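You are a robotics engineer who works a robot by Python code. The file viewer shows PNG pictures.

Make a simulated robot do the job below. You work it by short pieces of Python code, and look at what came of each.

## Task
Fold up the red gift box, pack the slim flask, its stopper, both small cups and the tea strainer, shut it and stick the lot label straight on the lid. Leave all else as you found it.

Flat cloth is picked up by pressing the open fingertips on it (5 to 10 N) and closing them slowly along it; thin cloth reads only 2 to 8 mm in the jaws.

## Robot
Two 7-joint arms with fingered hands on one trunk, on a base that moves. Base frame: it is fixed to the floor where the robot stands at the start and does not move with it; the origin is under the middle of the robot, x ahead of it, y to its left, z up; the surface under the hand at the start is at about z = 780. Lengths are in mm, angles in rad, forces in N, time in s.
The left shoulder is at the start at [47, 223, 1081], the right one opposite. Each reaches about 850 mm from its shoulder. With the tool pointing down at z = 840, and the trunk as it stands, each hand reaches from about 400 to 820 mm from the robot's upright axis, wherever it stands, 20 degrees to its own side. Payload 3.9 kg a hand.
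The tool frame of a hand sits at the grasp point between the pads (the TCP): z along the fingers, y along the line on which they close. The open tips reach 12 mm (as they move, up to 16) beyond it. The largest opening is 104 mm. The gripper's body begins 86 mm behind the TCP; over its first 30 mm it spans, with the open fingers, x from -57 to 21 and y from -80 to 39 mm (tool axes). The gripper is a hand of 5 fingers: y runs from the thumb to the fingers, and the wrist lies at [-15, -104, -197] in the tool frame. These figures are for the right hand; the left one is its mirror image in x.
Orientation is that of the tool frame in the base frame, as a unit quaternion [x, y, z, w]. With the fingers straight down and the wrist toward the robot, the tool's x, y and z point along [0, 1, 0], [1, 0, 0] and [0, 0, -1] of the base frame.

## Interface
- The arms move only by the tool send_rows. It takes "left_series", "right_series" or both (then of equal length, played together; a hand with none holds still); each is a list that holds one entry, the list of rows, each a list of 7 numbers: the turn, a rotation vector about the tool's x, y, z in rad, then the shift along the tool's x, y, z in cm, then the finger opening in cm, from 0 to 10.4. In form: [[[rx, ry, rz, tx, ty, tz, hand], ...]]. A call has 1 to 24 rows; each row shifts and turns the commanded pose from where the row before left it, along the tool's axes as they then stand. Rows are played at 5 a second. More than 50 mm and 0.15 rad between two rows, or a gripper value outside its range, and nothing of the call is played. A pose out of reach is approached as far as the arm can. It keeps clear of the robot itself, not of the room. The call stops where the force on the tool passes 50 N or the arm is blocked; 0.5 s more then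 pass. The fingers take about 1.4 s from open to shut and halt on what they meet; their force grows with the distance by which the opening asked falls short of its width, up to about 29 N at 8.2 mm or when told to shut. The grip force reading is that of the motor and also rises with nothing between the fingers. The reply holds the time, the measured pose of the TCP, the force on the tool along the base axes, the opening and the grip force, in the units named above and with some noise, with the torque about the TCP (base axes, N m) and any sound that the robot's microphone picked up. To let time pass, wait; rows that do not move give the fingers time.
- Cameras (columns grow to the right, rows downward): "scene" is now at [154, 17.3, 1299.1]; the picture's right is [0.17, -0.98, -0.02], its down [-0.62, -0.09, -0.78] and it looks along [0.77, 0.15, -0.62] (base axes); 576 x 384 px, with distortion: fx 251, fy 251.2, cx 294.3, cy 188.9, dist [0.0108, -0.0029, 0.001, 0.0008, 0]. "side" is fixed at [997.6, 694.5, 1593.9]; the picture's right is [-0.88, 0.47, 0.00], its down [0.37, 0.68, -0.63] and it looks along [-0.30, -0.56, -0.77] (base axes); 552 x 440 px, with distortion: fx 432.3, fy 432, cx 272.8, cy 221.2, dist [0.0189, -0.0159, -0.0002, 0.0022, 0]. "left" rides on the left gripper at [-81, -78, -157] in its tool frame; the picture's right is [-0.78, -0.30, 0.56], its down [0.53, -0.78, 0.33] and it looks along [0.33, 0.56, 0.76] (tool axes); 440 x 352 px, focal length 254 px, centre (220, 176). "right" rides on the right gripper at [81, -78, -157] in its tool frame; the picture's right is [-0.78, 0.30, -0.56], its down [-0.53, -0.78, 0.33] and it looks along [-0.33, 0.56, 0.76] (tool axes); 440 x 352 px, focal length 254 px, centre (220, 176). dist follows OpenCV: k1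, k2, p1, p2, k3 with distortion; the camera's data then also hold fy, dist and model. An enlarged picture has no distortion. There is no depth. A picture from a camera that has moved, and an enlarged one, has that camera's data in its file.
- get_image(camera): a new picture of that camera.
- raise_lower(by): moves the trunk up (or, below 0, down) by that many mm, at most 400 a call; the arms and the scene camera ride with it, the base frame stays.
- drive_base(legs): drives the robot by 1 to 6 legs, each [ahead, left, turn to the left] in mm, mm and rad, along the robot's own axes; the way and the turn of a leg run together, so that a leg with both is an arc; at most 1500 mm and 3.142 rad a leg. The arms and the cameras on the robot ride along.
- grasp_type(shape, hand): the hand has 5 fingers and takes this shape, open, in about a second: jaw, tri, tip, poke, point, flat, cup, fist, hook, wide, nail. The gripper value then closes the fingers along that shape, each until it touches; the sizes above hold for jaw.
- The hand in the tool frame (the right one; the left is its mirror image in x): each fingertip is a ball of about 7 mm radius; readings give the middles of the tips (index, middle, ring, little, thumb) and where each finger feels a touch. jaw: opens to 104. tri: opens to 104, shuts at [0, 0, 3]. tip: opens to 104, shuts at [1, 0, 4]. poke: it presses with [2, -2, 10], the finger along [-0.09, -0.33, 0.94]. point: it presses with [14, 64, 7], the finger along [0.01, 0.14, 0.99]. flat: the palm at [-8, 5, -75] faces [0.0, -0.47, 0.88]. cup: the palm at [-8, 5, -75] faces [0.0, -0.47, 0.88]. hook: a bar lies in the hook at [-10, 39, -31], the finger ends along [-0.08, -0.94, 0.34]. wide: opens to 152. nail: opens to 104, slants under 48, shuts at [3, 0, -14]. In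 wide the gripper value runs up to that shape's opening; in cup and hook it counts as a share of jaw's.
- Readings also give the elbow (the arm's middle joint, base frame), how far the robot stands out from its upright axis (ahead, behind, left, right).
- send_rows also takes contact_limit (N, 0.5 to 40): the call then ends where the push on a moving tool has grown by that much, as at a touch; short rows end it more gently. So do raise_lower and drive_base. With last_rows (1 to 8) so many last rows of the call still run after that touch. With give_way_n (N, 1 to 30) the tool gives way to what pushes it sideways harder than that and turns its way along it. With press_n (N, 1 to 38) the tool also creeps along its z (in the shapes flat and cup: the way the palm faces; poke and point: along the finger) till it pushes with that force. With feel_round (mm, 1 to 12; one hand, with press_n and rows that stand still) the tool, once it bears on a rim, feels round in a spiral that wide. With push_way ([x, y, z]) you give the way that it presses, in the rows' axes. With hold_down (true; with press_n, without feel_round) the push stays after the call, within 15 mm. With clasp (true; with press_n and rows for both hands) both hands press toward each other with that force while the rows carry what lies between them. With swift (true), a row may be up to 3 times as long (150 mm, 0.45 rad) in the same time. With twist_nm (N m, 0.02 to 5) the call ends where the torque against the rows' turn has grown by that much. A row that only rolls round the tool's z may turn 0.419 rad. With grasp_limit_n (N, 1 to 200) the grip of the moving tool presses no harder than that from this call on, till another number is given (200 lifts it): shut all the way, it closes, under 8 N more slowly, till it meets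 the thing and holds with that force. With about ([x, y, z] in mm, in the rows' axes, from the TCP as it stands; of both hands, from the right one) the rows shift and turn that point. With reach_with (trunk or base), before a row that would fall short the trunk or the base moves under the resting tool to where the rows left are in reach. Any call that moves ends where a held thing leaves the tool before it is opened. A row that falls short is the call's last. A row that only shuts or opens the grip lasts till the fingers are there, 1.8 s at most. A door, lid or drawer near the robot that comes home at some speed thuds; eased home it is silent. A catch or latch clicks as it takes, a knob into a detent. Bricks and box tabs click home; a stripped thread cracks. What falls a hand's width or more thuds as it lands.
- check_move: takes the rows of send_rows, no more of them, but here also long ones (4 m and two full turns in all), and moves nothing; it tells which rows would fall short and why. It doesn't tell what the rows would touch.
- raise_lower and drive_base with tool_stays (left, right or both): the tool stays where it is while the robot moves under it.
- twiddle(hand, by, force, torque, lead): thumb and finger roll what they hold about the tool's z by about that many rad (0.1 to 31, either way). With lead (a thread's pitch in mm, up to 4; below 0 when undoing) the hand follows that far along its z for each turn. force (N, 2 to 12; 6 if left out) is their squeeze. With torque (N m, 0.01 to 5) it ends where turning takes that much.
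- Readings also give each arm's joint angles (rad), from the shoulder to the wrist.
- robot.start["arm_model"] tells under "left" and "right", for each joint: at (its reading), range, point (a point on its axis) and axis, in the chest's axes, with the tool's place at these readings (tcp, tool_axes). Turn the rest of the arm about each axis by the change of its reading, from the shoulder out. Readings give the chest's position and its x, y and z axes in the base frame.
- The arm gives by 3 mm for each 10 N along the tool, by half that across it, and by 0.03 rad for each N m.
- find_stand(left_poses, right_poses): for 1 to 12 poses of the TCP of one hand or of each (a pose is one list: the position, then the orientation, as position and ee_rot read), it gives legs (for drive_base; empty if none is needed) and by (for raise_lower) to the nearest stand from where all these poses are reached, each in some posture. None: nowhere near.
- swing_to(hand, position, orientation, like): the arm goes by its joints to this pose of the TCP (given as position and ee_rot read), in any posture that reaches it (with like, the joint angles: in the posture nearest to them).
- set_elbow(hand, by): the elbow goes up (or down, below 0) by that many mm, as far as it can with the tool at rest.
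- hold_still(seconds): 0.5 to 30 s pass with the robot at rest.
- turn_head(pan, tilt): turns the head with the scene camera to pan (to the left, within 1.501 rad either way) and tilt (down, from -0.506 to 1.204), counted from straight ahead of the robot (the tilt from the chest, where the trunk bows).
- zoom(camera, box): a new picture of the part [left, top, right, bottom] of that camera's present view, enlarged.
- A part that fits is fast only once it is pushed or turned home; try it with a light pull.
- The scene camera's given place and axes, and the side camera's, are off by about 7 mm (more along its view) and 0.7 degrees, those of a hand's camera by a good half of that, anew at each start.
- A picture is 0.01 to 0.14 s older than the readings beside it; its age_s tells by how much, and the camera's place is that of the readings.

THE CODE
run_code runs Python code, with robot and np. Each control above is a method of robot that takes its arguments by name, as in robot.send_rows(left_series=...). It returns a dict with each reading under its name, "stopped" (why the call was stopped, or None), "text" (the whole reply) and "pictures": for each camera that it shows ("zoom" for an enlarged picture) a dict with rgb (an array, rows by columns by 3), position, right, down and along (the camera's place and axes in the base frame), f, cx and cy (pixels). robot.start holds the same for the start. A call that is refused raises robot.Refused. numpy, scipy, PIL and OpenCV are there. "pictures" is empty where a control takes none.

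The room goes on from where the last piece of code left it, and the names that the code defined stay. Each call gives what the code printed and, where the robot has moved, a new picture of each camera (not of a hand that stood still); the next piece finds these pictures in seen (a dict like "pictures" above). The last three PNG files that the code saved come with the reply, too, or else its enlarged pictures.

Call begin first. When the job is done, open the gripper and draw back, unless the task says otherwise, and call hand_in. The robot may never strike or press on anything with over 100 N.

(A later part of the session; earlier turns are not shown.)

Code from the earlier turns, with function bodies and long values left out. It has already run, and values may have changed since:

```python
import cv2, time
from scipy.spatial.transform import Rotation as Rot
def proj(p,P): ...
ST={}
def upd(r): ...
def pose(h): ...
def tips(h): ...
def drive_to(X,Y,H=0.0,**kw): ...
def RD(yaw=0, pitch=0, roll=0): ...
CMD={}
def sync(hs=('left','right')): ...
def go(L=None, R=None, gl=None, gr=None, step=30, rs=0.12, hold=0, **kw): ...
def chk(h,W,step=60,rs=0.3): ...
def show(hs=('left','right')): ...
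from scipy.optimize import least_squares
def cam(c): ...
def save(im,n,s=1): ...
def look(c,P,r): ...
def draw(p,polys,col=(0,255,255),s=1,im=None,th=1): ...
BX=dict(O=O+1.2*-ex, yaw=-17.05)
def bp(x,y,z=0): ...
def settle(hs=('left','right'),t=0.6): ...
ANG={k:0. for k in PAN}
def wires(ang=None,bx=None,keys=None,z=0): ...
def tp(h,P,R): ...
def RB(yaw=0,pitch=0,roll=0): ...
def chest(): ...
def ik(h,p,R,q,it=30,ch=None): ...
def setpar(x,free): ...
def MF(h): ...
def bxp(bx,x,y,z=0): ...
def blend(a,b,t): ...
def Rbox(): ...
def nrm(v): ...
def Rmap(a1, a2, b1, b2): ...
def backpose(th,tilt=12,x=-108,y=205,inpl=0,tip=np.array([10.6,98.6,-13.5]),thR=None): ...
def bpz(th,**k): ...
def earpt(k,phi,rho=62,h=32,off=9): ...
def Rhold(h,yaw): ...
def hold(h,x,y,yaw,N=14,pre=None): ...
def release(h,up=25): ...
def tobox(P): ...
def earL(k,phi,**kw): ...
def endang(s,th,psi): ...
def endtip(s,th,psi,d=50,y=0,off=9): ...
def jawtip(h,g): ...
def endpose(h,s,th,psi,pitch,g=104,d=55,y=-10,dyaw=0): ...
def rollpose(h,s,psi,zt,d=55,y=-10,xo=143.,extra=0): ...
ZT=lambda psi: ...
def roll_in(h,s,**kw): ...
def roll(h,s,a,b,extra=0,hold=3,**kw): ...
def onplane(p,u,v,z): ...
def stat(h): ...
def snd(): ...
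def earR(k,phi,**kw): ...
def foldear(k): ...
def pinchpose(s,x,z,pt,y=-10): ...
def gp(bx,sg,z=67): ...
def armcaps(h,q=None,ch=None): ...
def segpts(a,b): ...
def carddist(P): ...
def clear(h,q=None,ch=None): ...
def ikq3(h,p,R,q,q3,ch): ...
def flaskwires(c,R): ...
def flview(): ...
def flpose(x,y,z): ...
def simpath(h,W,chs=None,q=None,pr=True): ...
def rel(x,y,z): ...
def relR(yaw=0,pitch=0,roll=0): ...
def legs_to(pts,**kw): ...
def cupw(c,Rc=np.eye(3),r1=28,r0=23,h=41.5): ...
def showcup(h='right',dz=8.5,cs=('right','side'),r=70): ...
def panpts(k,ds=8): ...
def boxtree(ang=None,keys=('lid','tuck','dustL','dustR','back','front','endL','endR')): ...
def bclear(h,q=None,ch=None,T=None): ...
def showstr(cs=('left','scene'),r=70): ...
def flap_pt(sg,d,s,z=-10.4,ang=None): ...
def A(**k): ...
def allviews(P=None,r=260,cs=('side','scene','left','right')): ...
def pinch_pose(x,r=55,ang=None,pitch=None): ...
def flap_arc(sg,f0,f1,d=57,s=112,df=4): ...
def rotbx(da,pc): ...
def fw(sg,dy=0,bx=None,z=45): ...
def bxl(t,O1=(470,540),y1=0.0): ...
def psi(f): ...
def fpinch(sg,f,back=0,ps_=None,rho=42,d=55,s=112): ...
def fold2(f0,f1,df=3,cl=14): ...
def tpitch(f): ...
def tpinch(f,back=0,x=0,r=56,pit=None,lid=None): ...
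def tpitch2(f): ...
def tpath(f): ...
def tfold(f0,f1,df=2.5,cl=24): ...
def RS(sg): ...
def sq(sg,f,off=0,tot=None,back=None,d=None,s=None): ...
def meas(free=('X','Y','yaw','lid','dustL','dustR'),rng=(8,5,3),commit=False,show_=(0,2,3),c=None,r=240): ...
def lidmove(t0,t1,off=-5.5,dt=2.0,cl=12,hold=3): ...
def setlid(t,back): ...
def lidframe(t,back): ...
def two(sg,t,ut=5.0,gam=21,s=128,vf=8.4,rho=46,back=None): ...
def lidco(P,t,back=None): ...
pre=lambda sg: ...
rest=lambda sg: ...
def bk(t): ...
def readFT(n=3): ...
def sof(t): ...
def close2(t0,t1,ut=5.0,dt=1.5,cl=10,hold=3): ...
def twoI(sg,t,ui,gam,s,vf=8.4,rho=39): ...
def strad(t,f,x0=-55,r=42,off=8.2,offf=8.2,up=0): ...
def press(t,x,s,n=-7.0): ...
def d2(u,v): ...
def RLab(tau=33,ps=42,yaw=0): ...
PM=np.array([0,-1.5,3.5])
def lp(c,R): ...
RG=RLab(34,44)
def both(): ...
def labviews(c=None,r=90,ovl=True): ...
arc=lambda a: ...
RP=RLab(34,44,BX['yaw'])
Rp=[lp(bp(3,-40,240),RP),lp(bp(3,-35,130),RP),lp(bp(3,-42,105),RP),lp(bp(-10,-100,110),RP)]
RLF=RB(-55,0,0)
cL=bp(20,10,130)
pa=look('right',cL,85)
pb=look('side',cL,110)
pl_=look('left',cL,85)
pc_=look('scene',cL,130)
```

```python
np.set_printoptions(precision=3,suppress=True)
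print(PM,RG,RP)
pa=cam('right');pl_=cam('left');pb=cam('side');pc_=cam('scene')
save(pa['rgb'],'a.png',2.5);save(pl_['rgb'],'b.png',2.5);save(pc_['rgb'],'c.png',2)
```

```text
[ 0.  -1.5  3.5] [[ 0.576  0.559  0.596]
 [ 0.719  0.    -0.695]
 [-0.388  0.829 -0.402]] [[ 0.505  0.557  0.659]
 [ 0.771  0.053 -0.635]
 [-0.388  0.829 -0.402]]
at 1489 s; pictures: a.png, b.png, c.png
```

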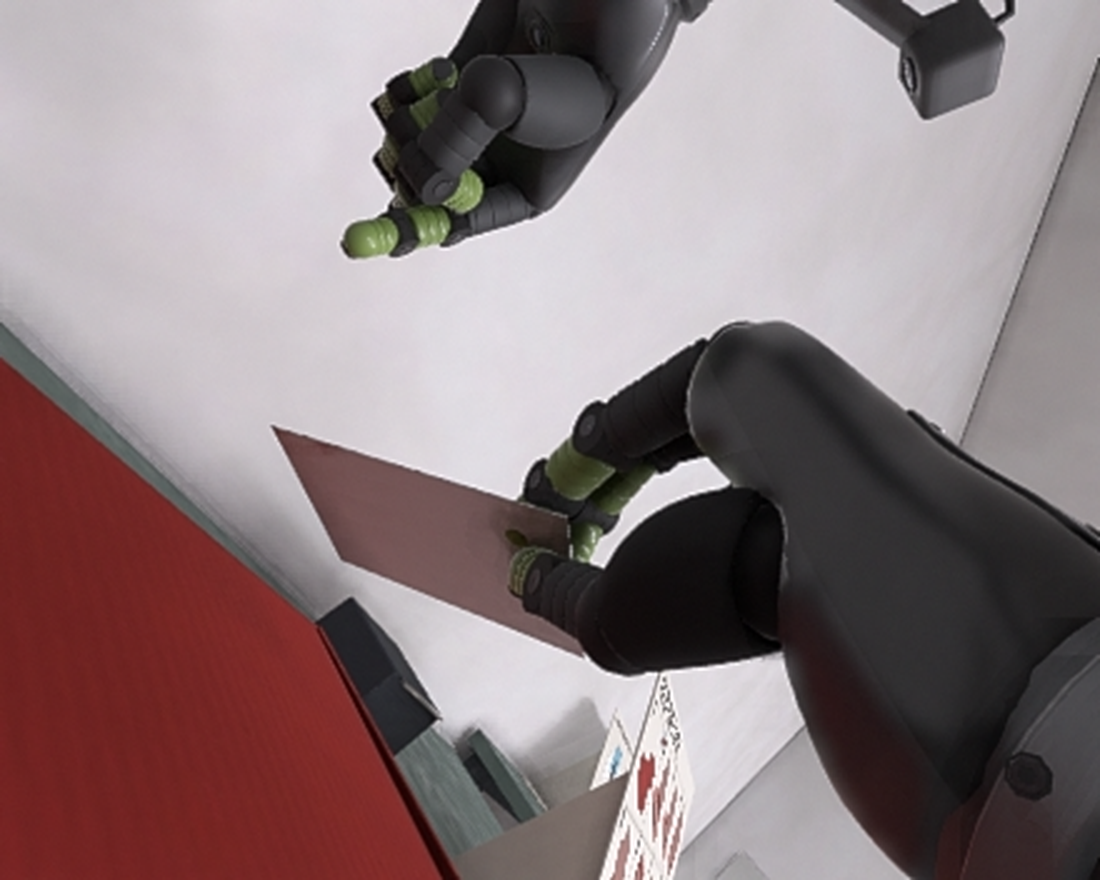

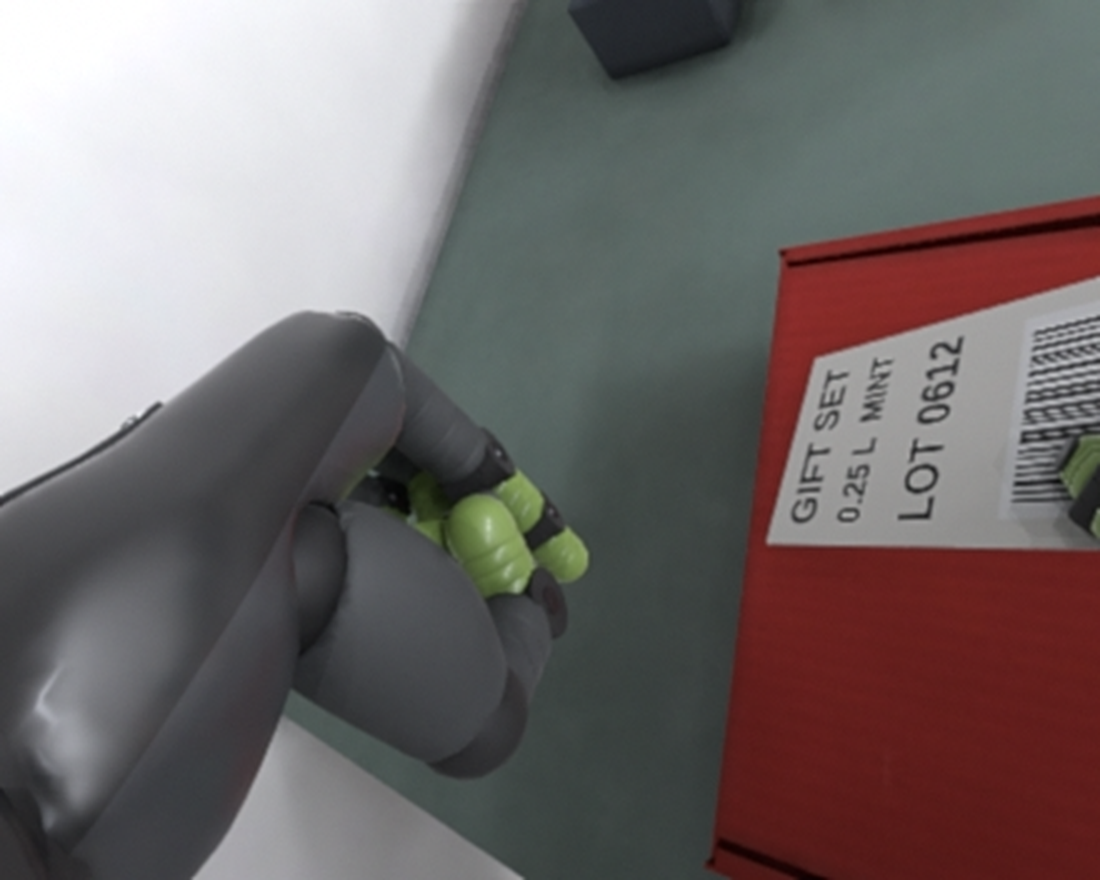

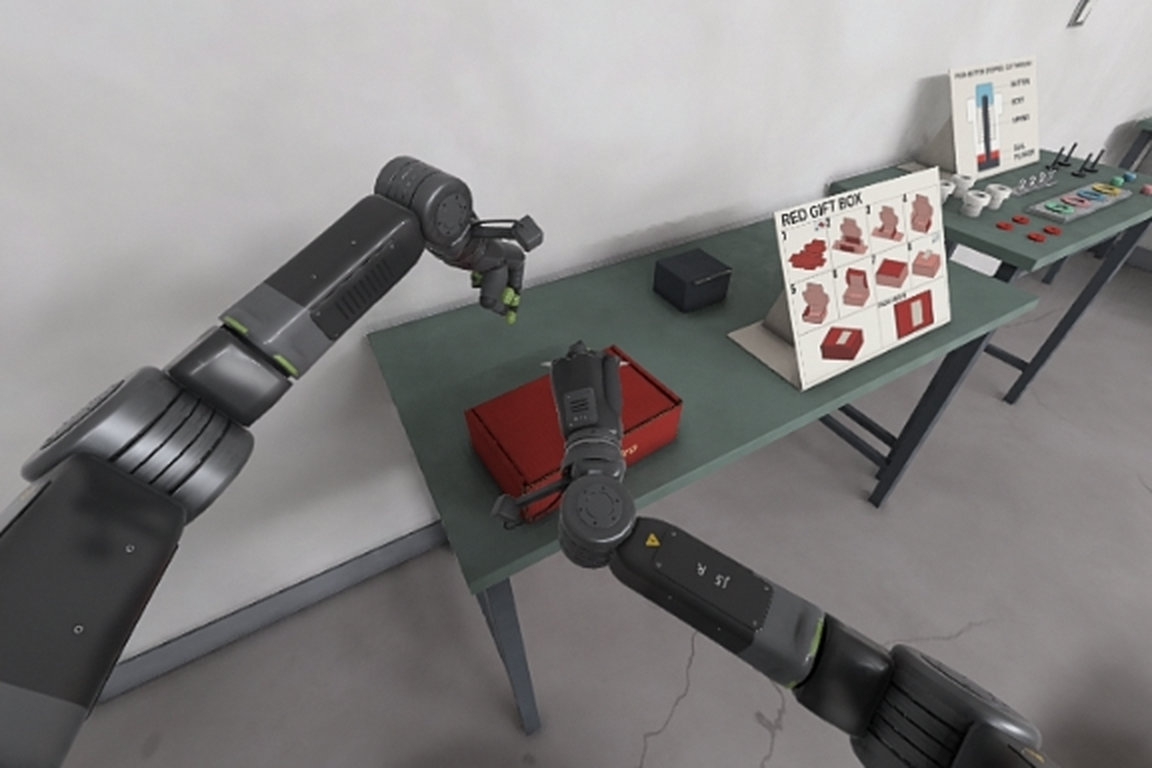

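```python
LWd,LLn=76.5,114.7
LC={'fL':[-LWd/2,LLn/2,0],'fR':[LWd/2,LLn/2,0],'nL':[-LWd/2,-LLn/2,0],'nR':[LWd/2,-LLn/2,0]}
def labpose(x):
    R=Rbox()@Rot.from_euler('ZXY',x[3:6],degrees=True).as_matrix(); return R,BX['O']+Rbox()@x[:3]
def labpts(x):
    R,t=labpose(x); return {k:R@np.array(v,float)+t for k,v in LC.items()}
def labfit(obs,x0):
    def rs(x):
        P=labpts(x); o=[]
        for p,k,u,v in obs:
            uv,z=proj(p,P[k][None]); o+=list((uv[0]-[u,v])*z[0]/p['f'])
        return np.array(o)
    s=least_squares(rs,x0,loss='soft_l1'); print('x',s.x.round(1),'res',s.fun.round(1))
    for k,v in labpts(s.x).items(): print(k,tobox(v).round(1))
    return s.x
def px(u,v,s): return ((u+0.5)/s-0.5,(v+0.5)/s-0.5)
obs=[(pa,'fL',*px(272,426,2.5)),(pa,'fR',*px(341,558,2.5)),(pa,'nL',*px(567,515,2.5)),(pa,'nR',*px(582,657,2.5)),
(pl_,'fL',*px(766,544,2.5)),(pl_,'fR',*px(815,358,2.5)),(pc_,'fL',*px(540,365,2)),(pc_,'nR',*px(628,365,2))]
XL=labfit(obs,np.array([20,0,145,0,-28,0.]))
def labpoly(x):
    P=labpts(x); return [np.array([P[k] for k in ['fL','fR','nR','nL','fL']])]
TG=labpoly(np.array([20,0,79.5,0,0,0.]))
def ovl(p,s=2):
    im=draw(p,labpoly(XL),s=s); im=draw(p,TG,(0,255,0),s=s,im=im); 
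    return im
print(tobox(pose('right')[0]+pose('right')[1]@PM))
save(np.hstack([draw(p,wires(),(255,255,0),s=2,im=ovl(p)) for p in (pa,pl_)]),'a.png')
```

```text
x [ 17.5   3.8 145.2  -1.7 -26.8  10. ] res [ 0.5  0.8  0.8  1.5 -1.   0.7  0.3  0.2 -0.7  1.1  0.   2.7 -0.4 -0.9 -0.1 -1.1]
fL [-18.6  59.1 125.3]
fR [ 56.5  50.9 113.4]
nL [-21.6 -43.3 176.9]
nR [ 53.5 -51.5 165. ]
[  2.776 -36.069 165.746]
at 1489 s; pictures: a.png
```

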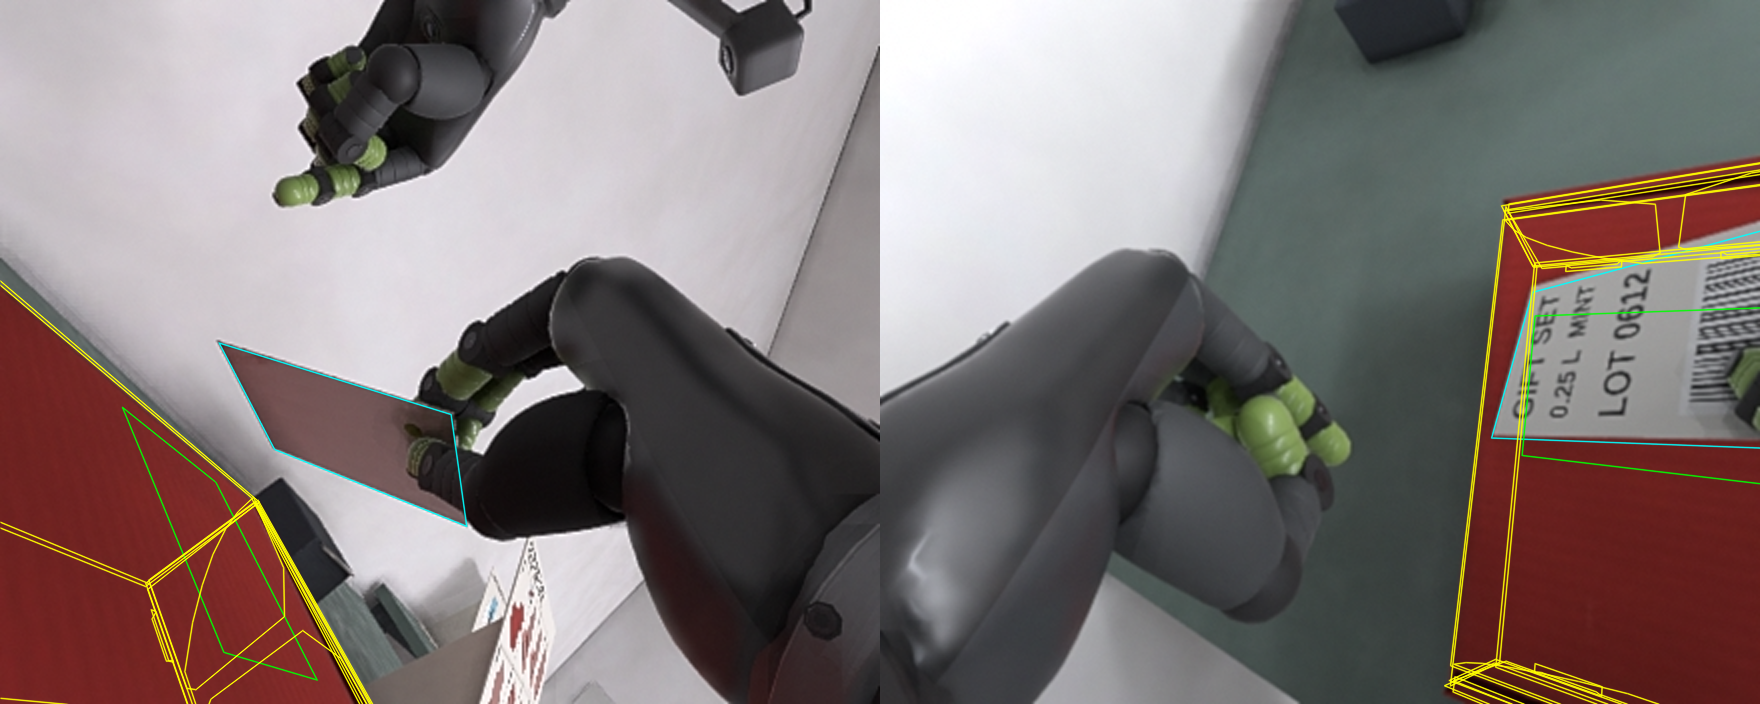

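```python
pR,RR=pose('right'); 
tch=np.array([[9.7,1.3,4.1],[-5.1,-1.8,2.1],[0.5,-1.0,1.9]])
tb=np.array([tobox(pR+RR@t) for t in tch]); print(tb)
ax=tb[0]-tb[1]; ax/=np.linalg.norm(ax); print('axis',ax)
Rl=Rot.from_euler('ZXY',XL[3:6],degrees=True).as_matrix()
n=Rl[:,2]; ax-=n*(ax@n); ax/=np.linalg.norm(ax)
for a in (0,5,10,13,16):
  for s in (1,):
    Q=Rot.from_rotvec(ax*np.radians(-a)).as_matrix()
    c=tb[2]+Q@(XL[:3]-tb[2]); R2=Q@Rl
    print(a,Rot.from_matrix(R2).as_euler('ZXY',degrees=True).round(1),{k:(c+R2@np.array(v)-tb[2]).round(1).tolist() for k,v in LC.items() if k[0]=='f'})
print('pinch in label',Rl.T@(tb[2]-XL[:3]),[ (Rl.T@(t-XL[:3])).round(1) for t in tb])
print(tips('right'))
both()
```

```text
[[ -3.76  -28.546 164.022]
 [  5.458 -40.008 168.06 ]
 [  1.303 -36.448 166.61 ]]
axis [-0.604  0.751 -0.265]
0 [ -1.7 -26.8  10. ] {'fL': [-19.9, 95.5, -41.4], 'fR': [55.2, 87.4, -53.2]}
5 [ -2.2 -23.6   5.9] {'fL': [-19.4, 97.2, -37.6], 'fR': [56.5, 91.1, -44.8]}
10 [ -2.4 -20.5   2. ] {'fL': [-19.2, 98.6, -33.7], 'fR': [57.2, 94.5, -36.2]}
13 [ -2.4 -18.6  -0.4] {'fL': [-19.2, 99.4, -31.4], 'fR': [57.3, 96.3, -30.9]}
16 [ -2.4 -16.7  -2.7] {'fL': [-19.3, 100.1, -29.0], 'fR': [57.1, 98.0, -25.6]}
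pinch in label [-14.902 -46.02   -1.808] [array([-20.3, -37.9,  -1.6]), array([-10.7, -49.7,  -1.3]), array([-14.9, -46. ,  -1.8])]
[[429.864 540.716 952.92 ]
 [416.763 530.393 957.607]
 [361.08  558.854 985.909]
 [351.809 552.124 992.13 ]
 [416.507 534.732 946.379]]
{'upper': 497, 'fore': 480, 'wrist': 475, 'hand': 397, 'cam': 525} {'upper': 356, 'fore': 115, 'wrist': 90, 'hand': 81, 'cam': 55}
at 1489 s; pictures: none, as the robot has not moved
```

```python
PM=tch[2].copy()
RP2=Rot.from_euler('z',2.3,degrees=True).as_matrix()@RR
for P in [(6.6,-32.1,134),(4.9,-41,112.5),(4.9,-70,112.5)]:
    p_,R_=lp(bp(*P),RP2); q,err,pts=ik('right',p_,R_,np.array(ST['right_joint angles']),ch=chest()); print(P,round(err,1),bclear('right',q), tobox(p_+R_@[81,-78,-157]).round())
print('cmd-pose',CMD['right'][0]-pR, np.degrees(Rot.from_matrix(CMD['right'][1]@RR.T).as_rotvec()))
sync(['right'])
r=go(R=lp(bp(6.6,-32.1,146),RP2),step=5,hold=2,contact_limit=2)
def pin(): 
    p,R=pose('right'); return tobox(p+R@PM).round(1), np.degrees(Rot.from_matrix(R@RP2.T).as_rotvec()).round(2)
print(pin())
def v2(s=2):
    global pa,pl_
    pa=cam('right'); pl_=cam('left')
    save(np.hstack([draw(p,TG,(0,255,0),s=s) for p in (pa,pl_)]),'a.png')
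v2()
```

```text
(6.6, -32.1, 134) 0.0 {'upper': 362, 'fore': 98, 'wrist': 79, 'hand': 47, 'cam': 31} [-158. -130.  103.]
(4.9, -41, 112.5) 0.0 {'upper': 370, 'fore': 100, 'wrist': 85, 'hand': 29, 'cam': 35} [-160. -139.   82.]
(4.9, -70, 112.5) 0.0 {'upper': 395, 'fore': 128, 'wrist': 114, 'hand': 40, 'cam': 61} [-160. -168.   82.]
cmd-pose [0. 0. 0.] [0. 0. 0.]
R p [422.936 530.36  932.8  ] y [0.56, 0.08, 0.83] z [0.68, -0.61, -0.4] F [0.243 0.202 0.2  ] gap 0.0 gf 14.0 elb [-47. 493. 913.] q [0.79, 0.12, -1.17, 1.48, -1.0, -0.97, 1.15]
  >> None ['left_mean force: [-0.27, 0.3, -0.16]', 'right_mean force: [0.13, 0.24, -0.2]', 'right_touch: [[10.0, 1.0, 4.4], [-4.0, -1.6, 1.8], -, -, [0.2, -0.7, 1.8]]']
(array([  7.3, -33.2, 146.1]), array([-0.06,  0.02,  0.11]))
at 1490 s; pictures: scene, right, side, a.png
```

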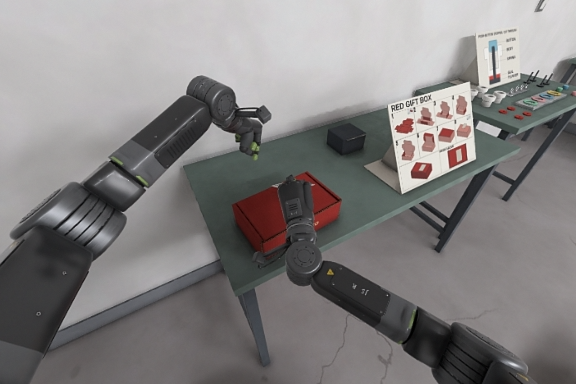

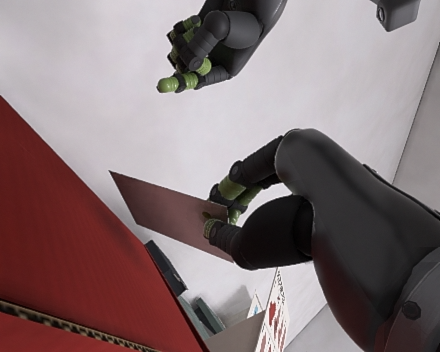

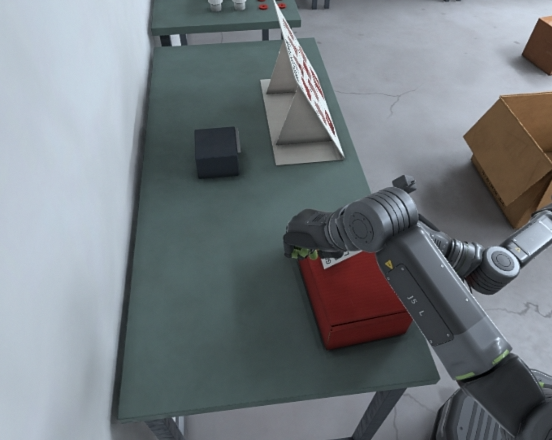

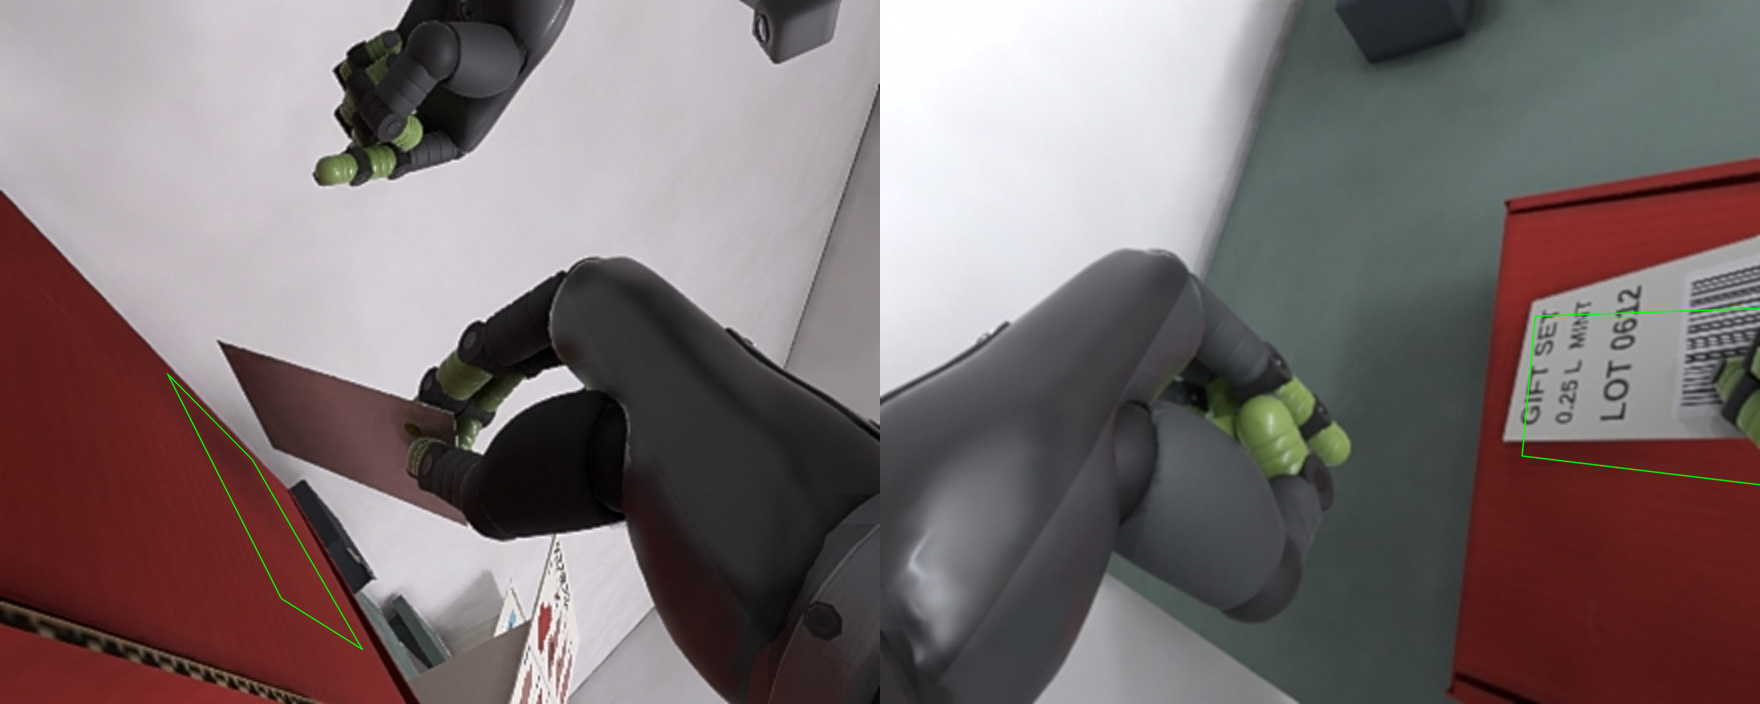

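```python
r=go(R=[lp(bp(6.0,-31.5,134),RP2),lp(bp(5.2,-34,128),RP2)],step=3,hold=3,contact_limit=2)
print(pin(),MF('right'))
v2()
```

```text
R p [422.009 530.536 914.6  ] y [0.56, 0.08, 0.83] z [0.68, -0.61, -0.4] F [-0.077 -0.352  0.8  ] gap 0.0 gf 14.1 elb [-52. 501. 911.] q [0.77, 0.12, -1.18, 1.44, -1.05, -0.96, 1.21]
  >> None ['left_mean force: [-0.05, 0.32, -0.08]', 'right_mean force: [-0.18, -0.09, 0.24]', 'right_touch: [[10.7, 0.6, 4.2], [-4.6, -1.8, 3.6], -, -, [-0.1, -1.8, 2.4]]']
(array([  7.1, -34.1, 127.9]), array([-0.06,  0.02,  0.11])) [-0.1, -0.1, 0.2]
at 1493 s; pictures: scene, right, side, a.png
```

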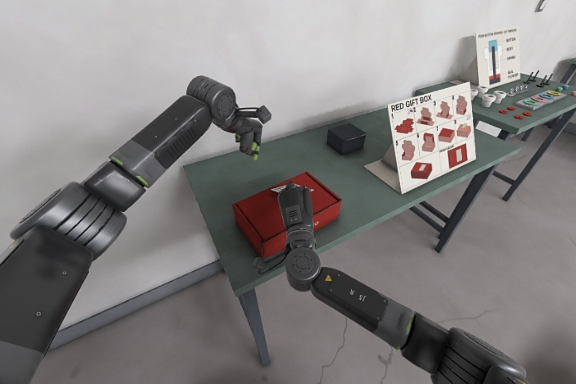

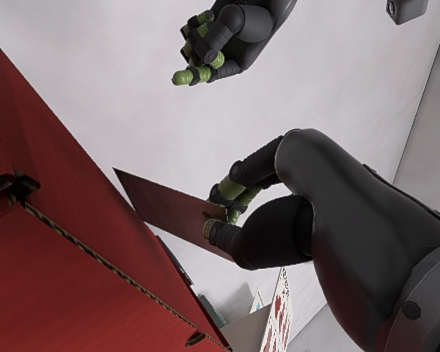

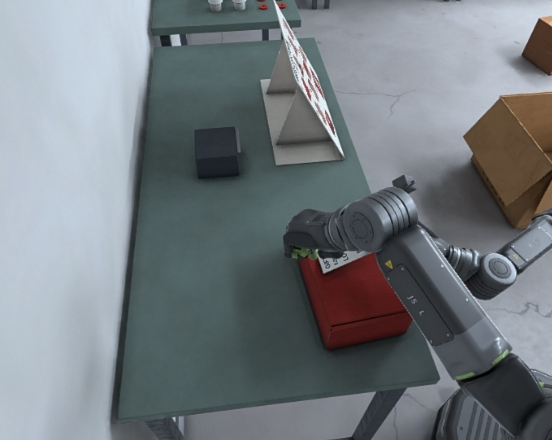

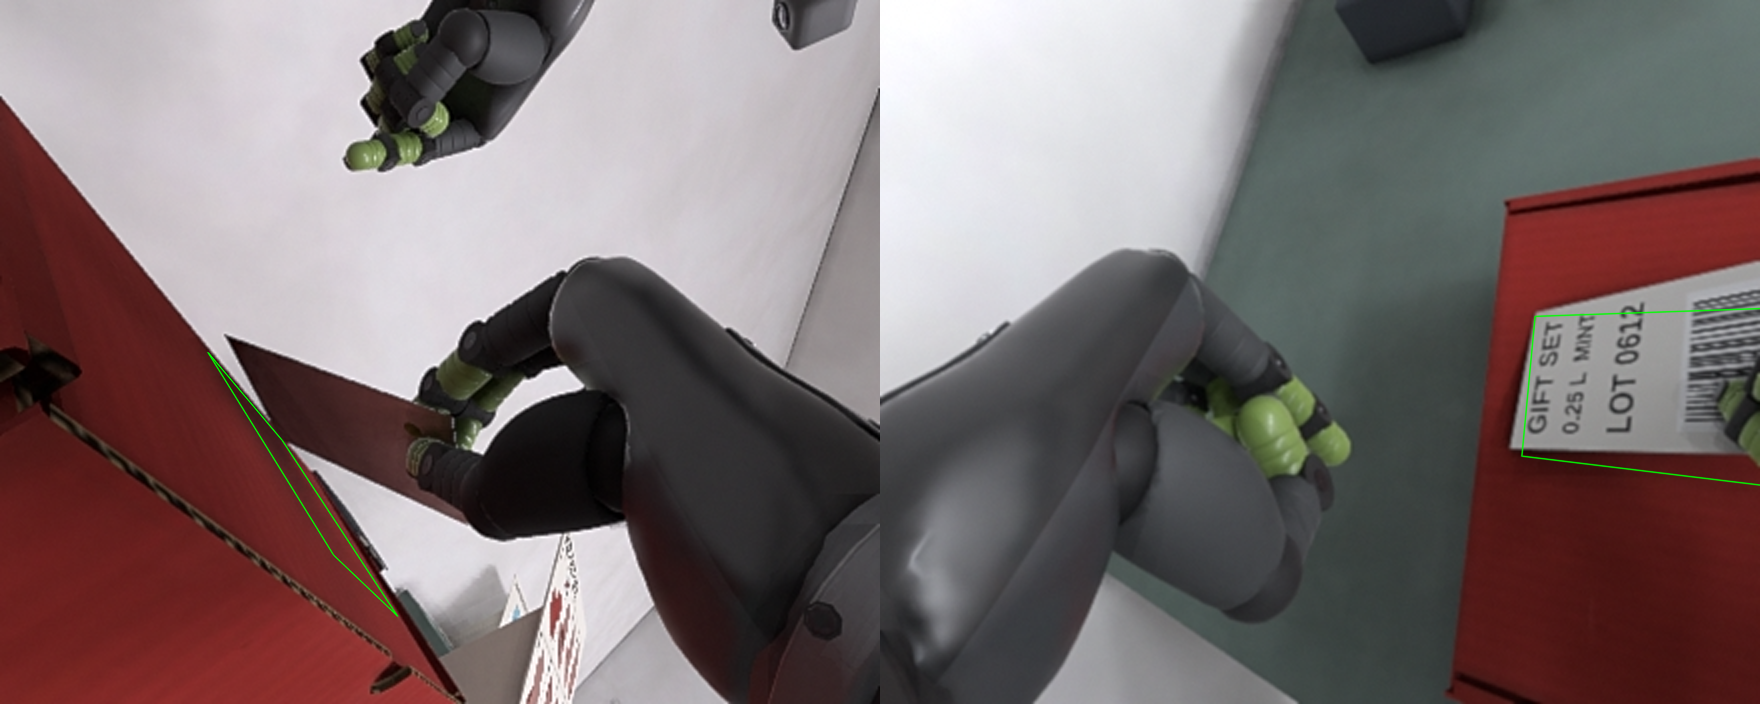

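```python
r=go(R=[lp(bp(3.6,-38,120),RP2),lp(bp(3.2,-40.5,114),RP2)],step=2.5,hold=3,contact_limit=2)
print(pin(),MF('right'))
v2()
```

```text
R p [416.447 531.587 900.5  ] y [0.56, 0.08, 0.83] z [0.68, -0.61, -0.4] F [-0.332  0.3    1.2  ] gap 0.0 gf 14.1 elb [-57. 499. 907.] q [0.74, 0.13, -1.19, 1.44, -1.08, -0.96, 1.24]
  >> None ['left_mean force: [0.21, 0.22, -0.03]', 'right_mean force: [-0.31, 0.35, 0.59]', 'right_touch: [[10.1, 1.5, 4.5], [-3.0, -2.0, 7.7], -, -, [0.2, -1.8, 2.6]]']
(array([  5.5, -39.6, 113.8]), array([-0.1 , -0.1 ,  0.02])) [-0.4, 0.2, 0.6]
at 1495 s; pictures: scene, right, side, a.png
```

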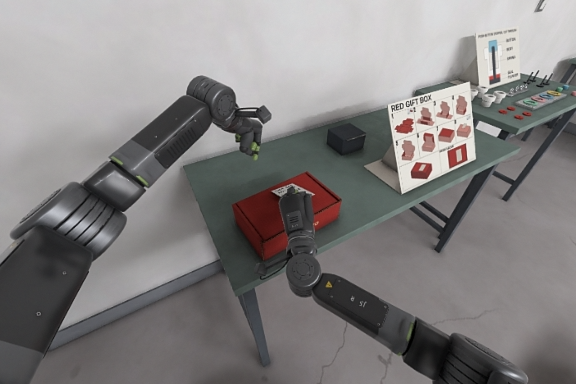

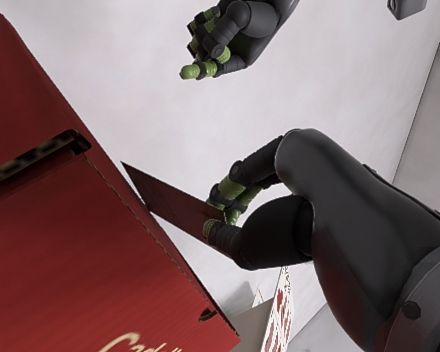

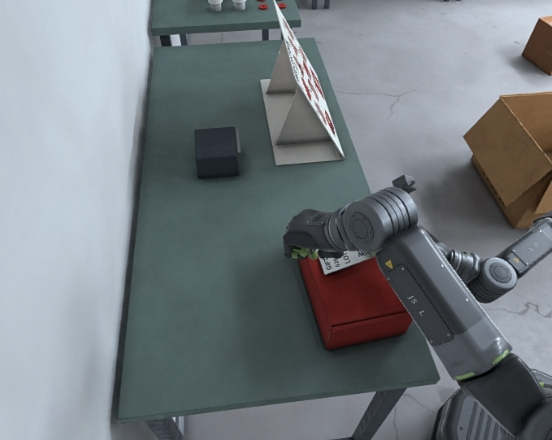

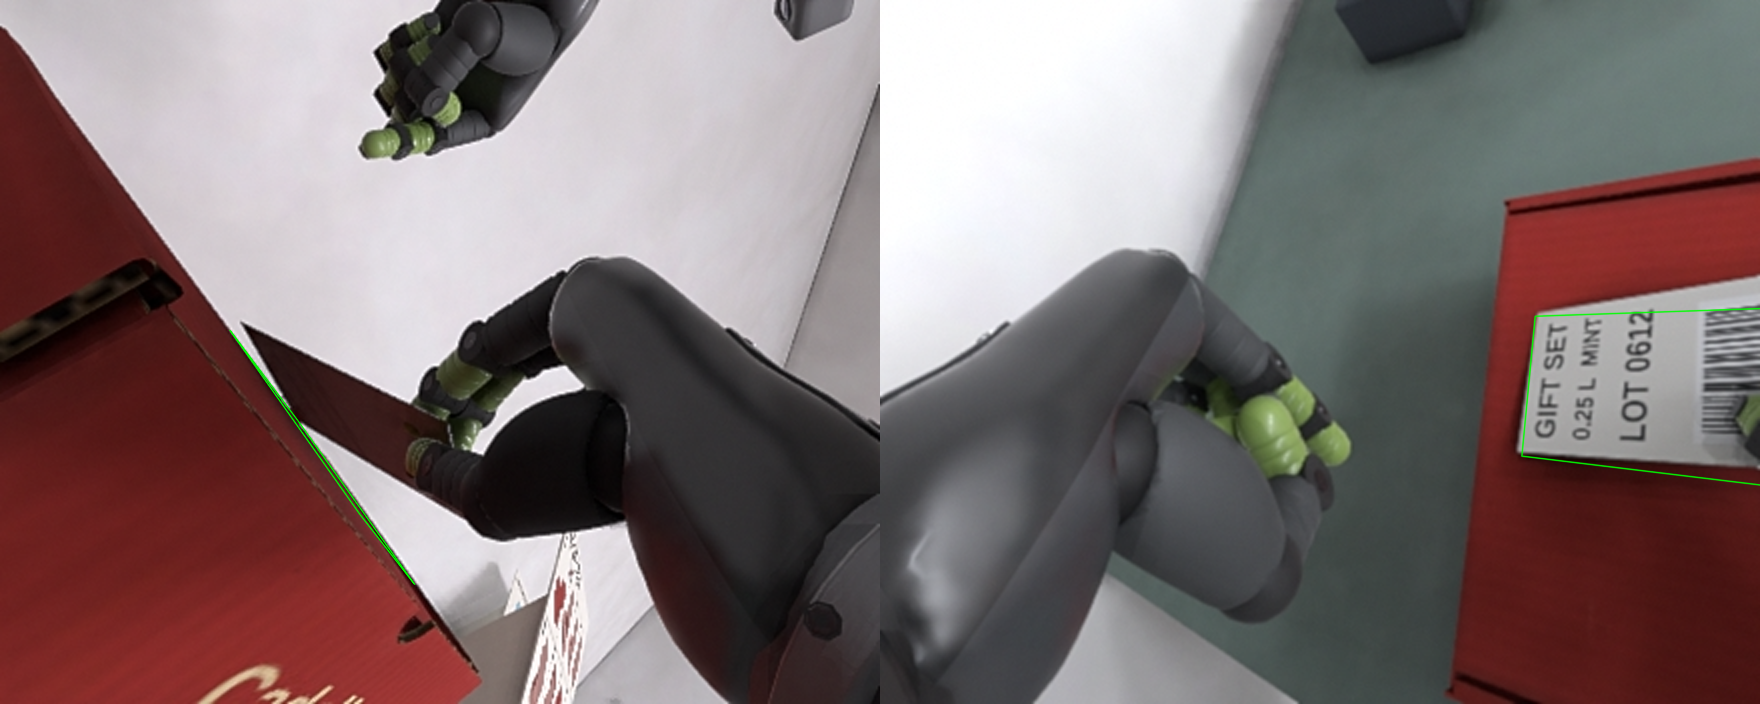

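```python
pa=look('right',bp(10,0,100),80); pl_=look('left',bp(20,45,81),75); pb=look('side',bp(10,20,85),110); pc_=look('scene',bp(20,20,85),110)
save(pa['rgb'],'a.png',2.2); save(draw(pl_,TG,(0,255,0),s=2),'b.png'); save(np.hstack([cv2.resize(draw(p,TG,(0,255,0),s=1),(int(p['rgb'].shape[1]*660/p['rgb'].shape[0]),660)) for p in(pb,pc_)]),'c.png')
print([p['rgb'].shape for p in (pa,pl_,pb,pc_)], tips('right')-pose('right')[0], ST['right_touch'])
```

```text
[(352, 440, 3), (352, 440, 3), (443, 552, 3), (384, 576, 3)] [[ 10.471   5.048  -0.37 ]
 [ -2.21   -5.788   4.314]
 [-59.05   20.449  32.465]
 [-68.053  13.361  38.683]
 [ -2.621  -1.482  -6.923]] [[10.1, 1.5, 4.5], [-3.0, -2.0, 7.7], None, None, [0.2, -1.8, 2.6]]
at 1495 s; pictures: a.png, b.png, c.png
```

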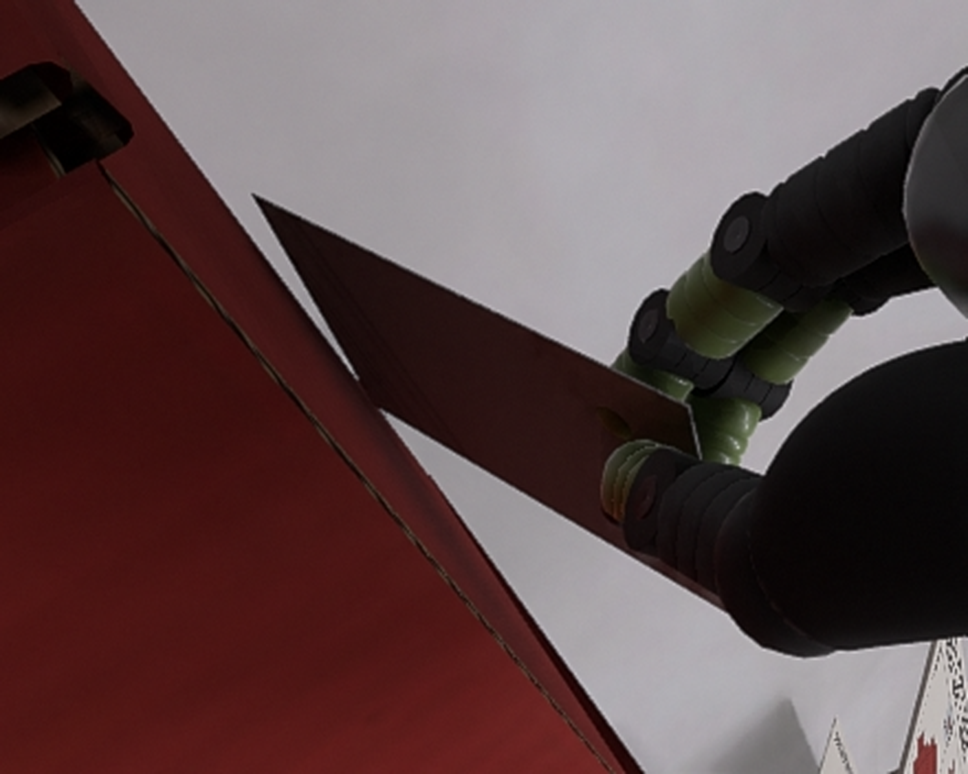

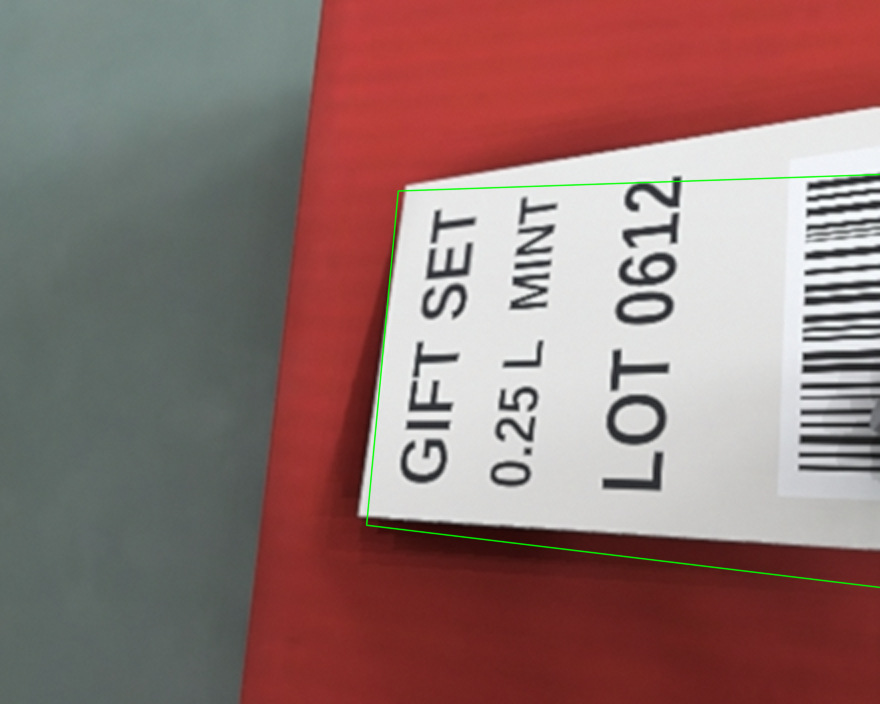

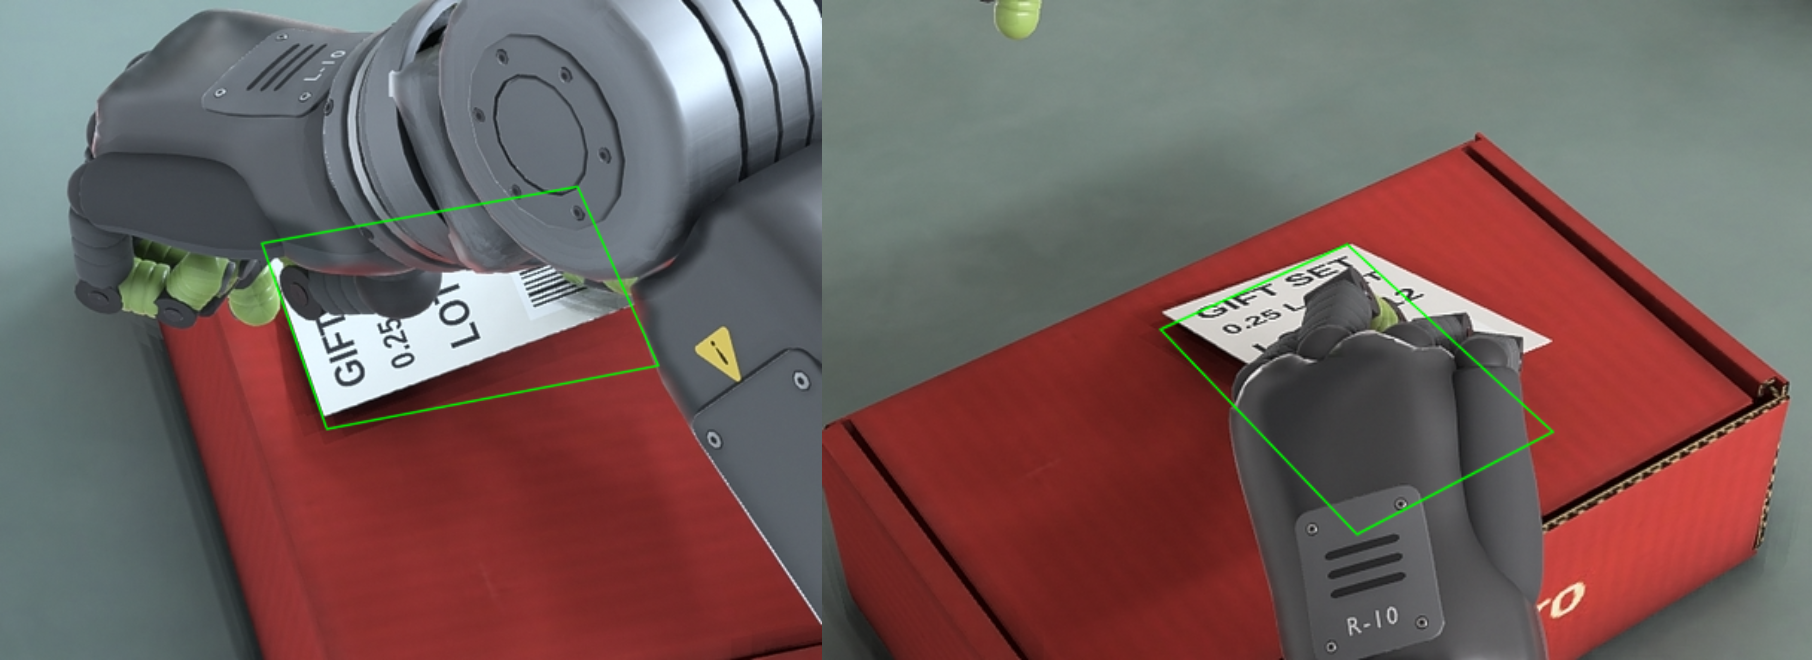

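```python
sb=660/443; sc_=660/384
obs=[(pa,'fL',*px(252,193,2.2)),(pa,'fR',*px(377,408,2.2)),(pa,'nL',*px(689,404,2.2)),
(pl_,'fL',*px(358,516,2)),(pl_,'fR',*px(406,185,2)),(pb,'fL',*px(323,417,sb)),(pc_,'fL',*px(1162-822,312,sc_)),(pc_,'fR',*px(1348-822,243,sc_)),(pc_,'nR',*px(1550-822,341,sc_))]
XL=labfit(obs,np.array([20,0,100,0,-18,0.]))
z=BX['O'][2]+81
def edge(p,a,b,z):
    A=tobox(onplane(p,*a,z));B=tobox(onplane(p,*b,z)); d=B-A; print(A.round(1),B.round(1),'ang',np.degrees(np.arctan2(d[1],d[0])).round(2))
edge(pl_,px(241,700,2),px(323,2,2),z)
edge(pc_,px(850-822,419,sc_),px(1470-822,141,sc_),z)
edge(pl_,px(358,516,2),px(406,185,2),z)
save(np.hstack([draw(p,labpoly(XL),s=2) for p in (pa,pl_)]),'a.png')
```

```text
x [ 20.4   2.7 100.4  -0.5 -18.1   4.3] res [ 0.6  1.1  0.1 -0.6 -0.   0.1 -0.8 -0.3 -0.4  0.4  0.4 -0.  -0.7  0.3  1.   0.6 -0.3 -0.1]
fL [-17.3  58.4  85.3]
fR [59.  55.9 79.8]
nL [-18.3 -50.6 121. ]
nR [ 58.  -53.1 115.5]
[-58.6  78.9  81. ] [109.1  78.9  81. ] ang -0.02
[-122.6   76.6   81. ] [128.3  78.2  81. ] ang 0.36
[-16.8  58.8  81. ] [58.9 55.3 81. ] ang -2.61
at 1495 s; pictures: a.png
```

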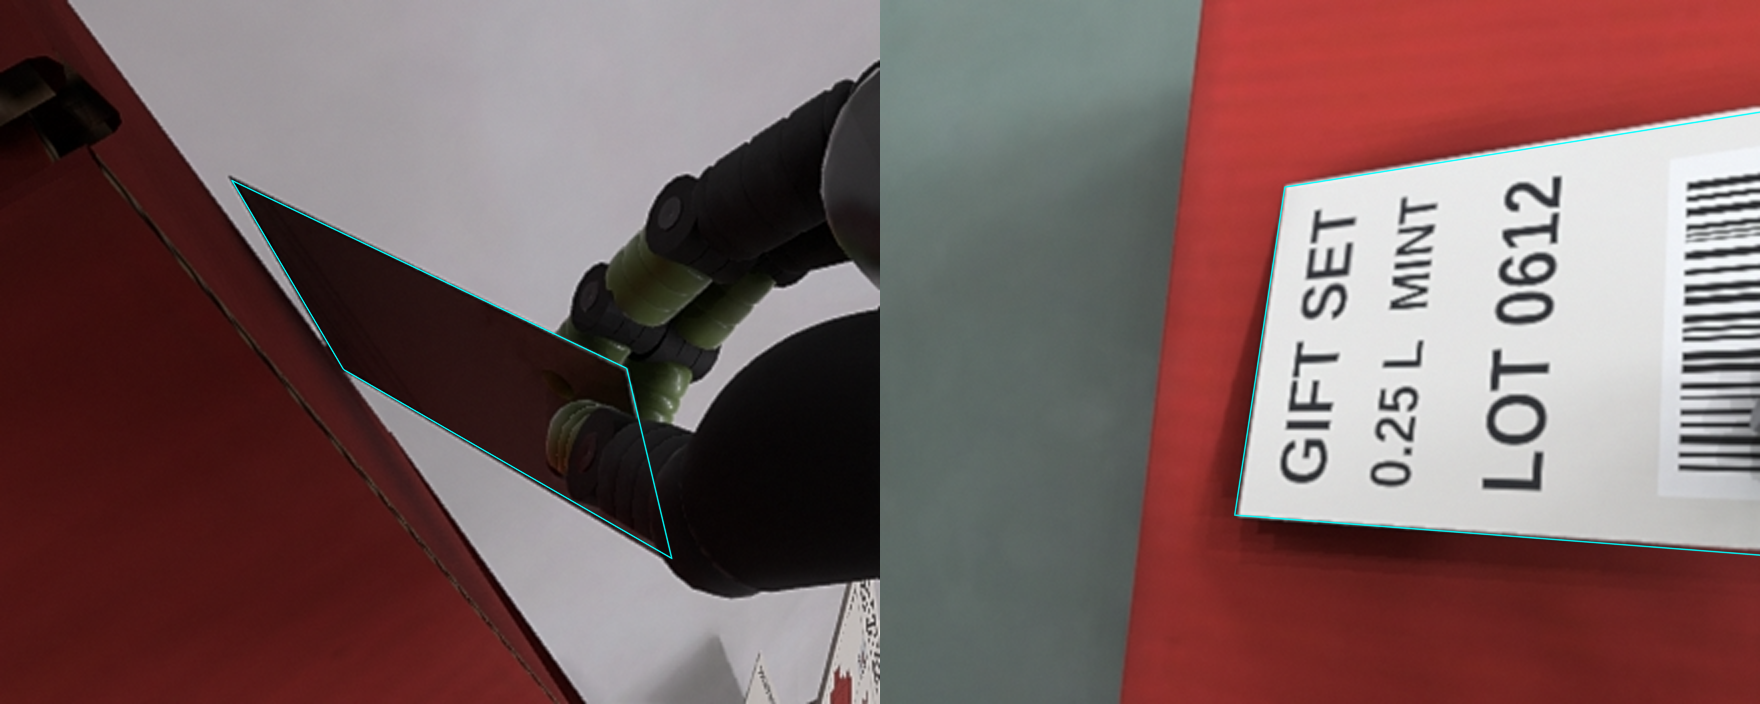

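```python
r=go(R=[lp(bp(3.6,-43.2,106),RP2)],step=2,hold=3,contact_limit=2)
print(pin(),MF('right'))
pa=look('right',bp(10,0,100),90); pl_=look('left',bp(20,45,81),75)
save(pa['rgb'],'a.png',2.2); save(draw(pl_,TG,(0,255,0),s=2),'b.png')
```

```text
R p [413.382 531.465 892.8  ] y [0.55, 0.08, 0.83] z [0.68, -0.61, -0.4] F [-0.502 -0.088  1.5  ] gap 0.0 gf 14.0 elb [-63. 502. 904.] q [0.74, 0.13, -1.2, 1.42, -1.11, -0.96, 1.26]
  >> None ['left_mean force: [0.31, -0.35, 0.29]', 'right_mean force: [0.19, 0.25, 0.78]', 'right_touch: [[10.8, 1.7, 4.8], [-2.9, -1.3, 8.1], -, -, [0.6, -2.5, 1.4]]']
(array([  5.3, -42.6, 106.1]), array([-0.03, -0.17,  0.08])) [0.1, 0.3, 0.8]
at 1497 s; pictures: scene, right, side, a.png, b.png
```

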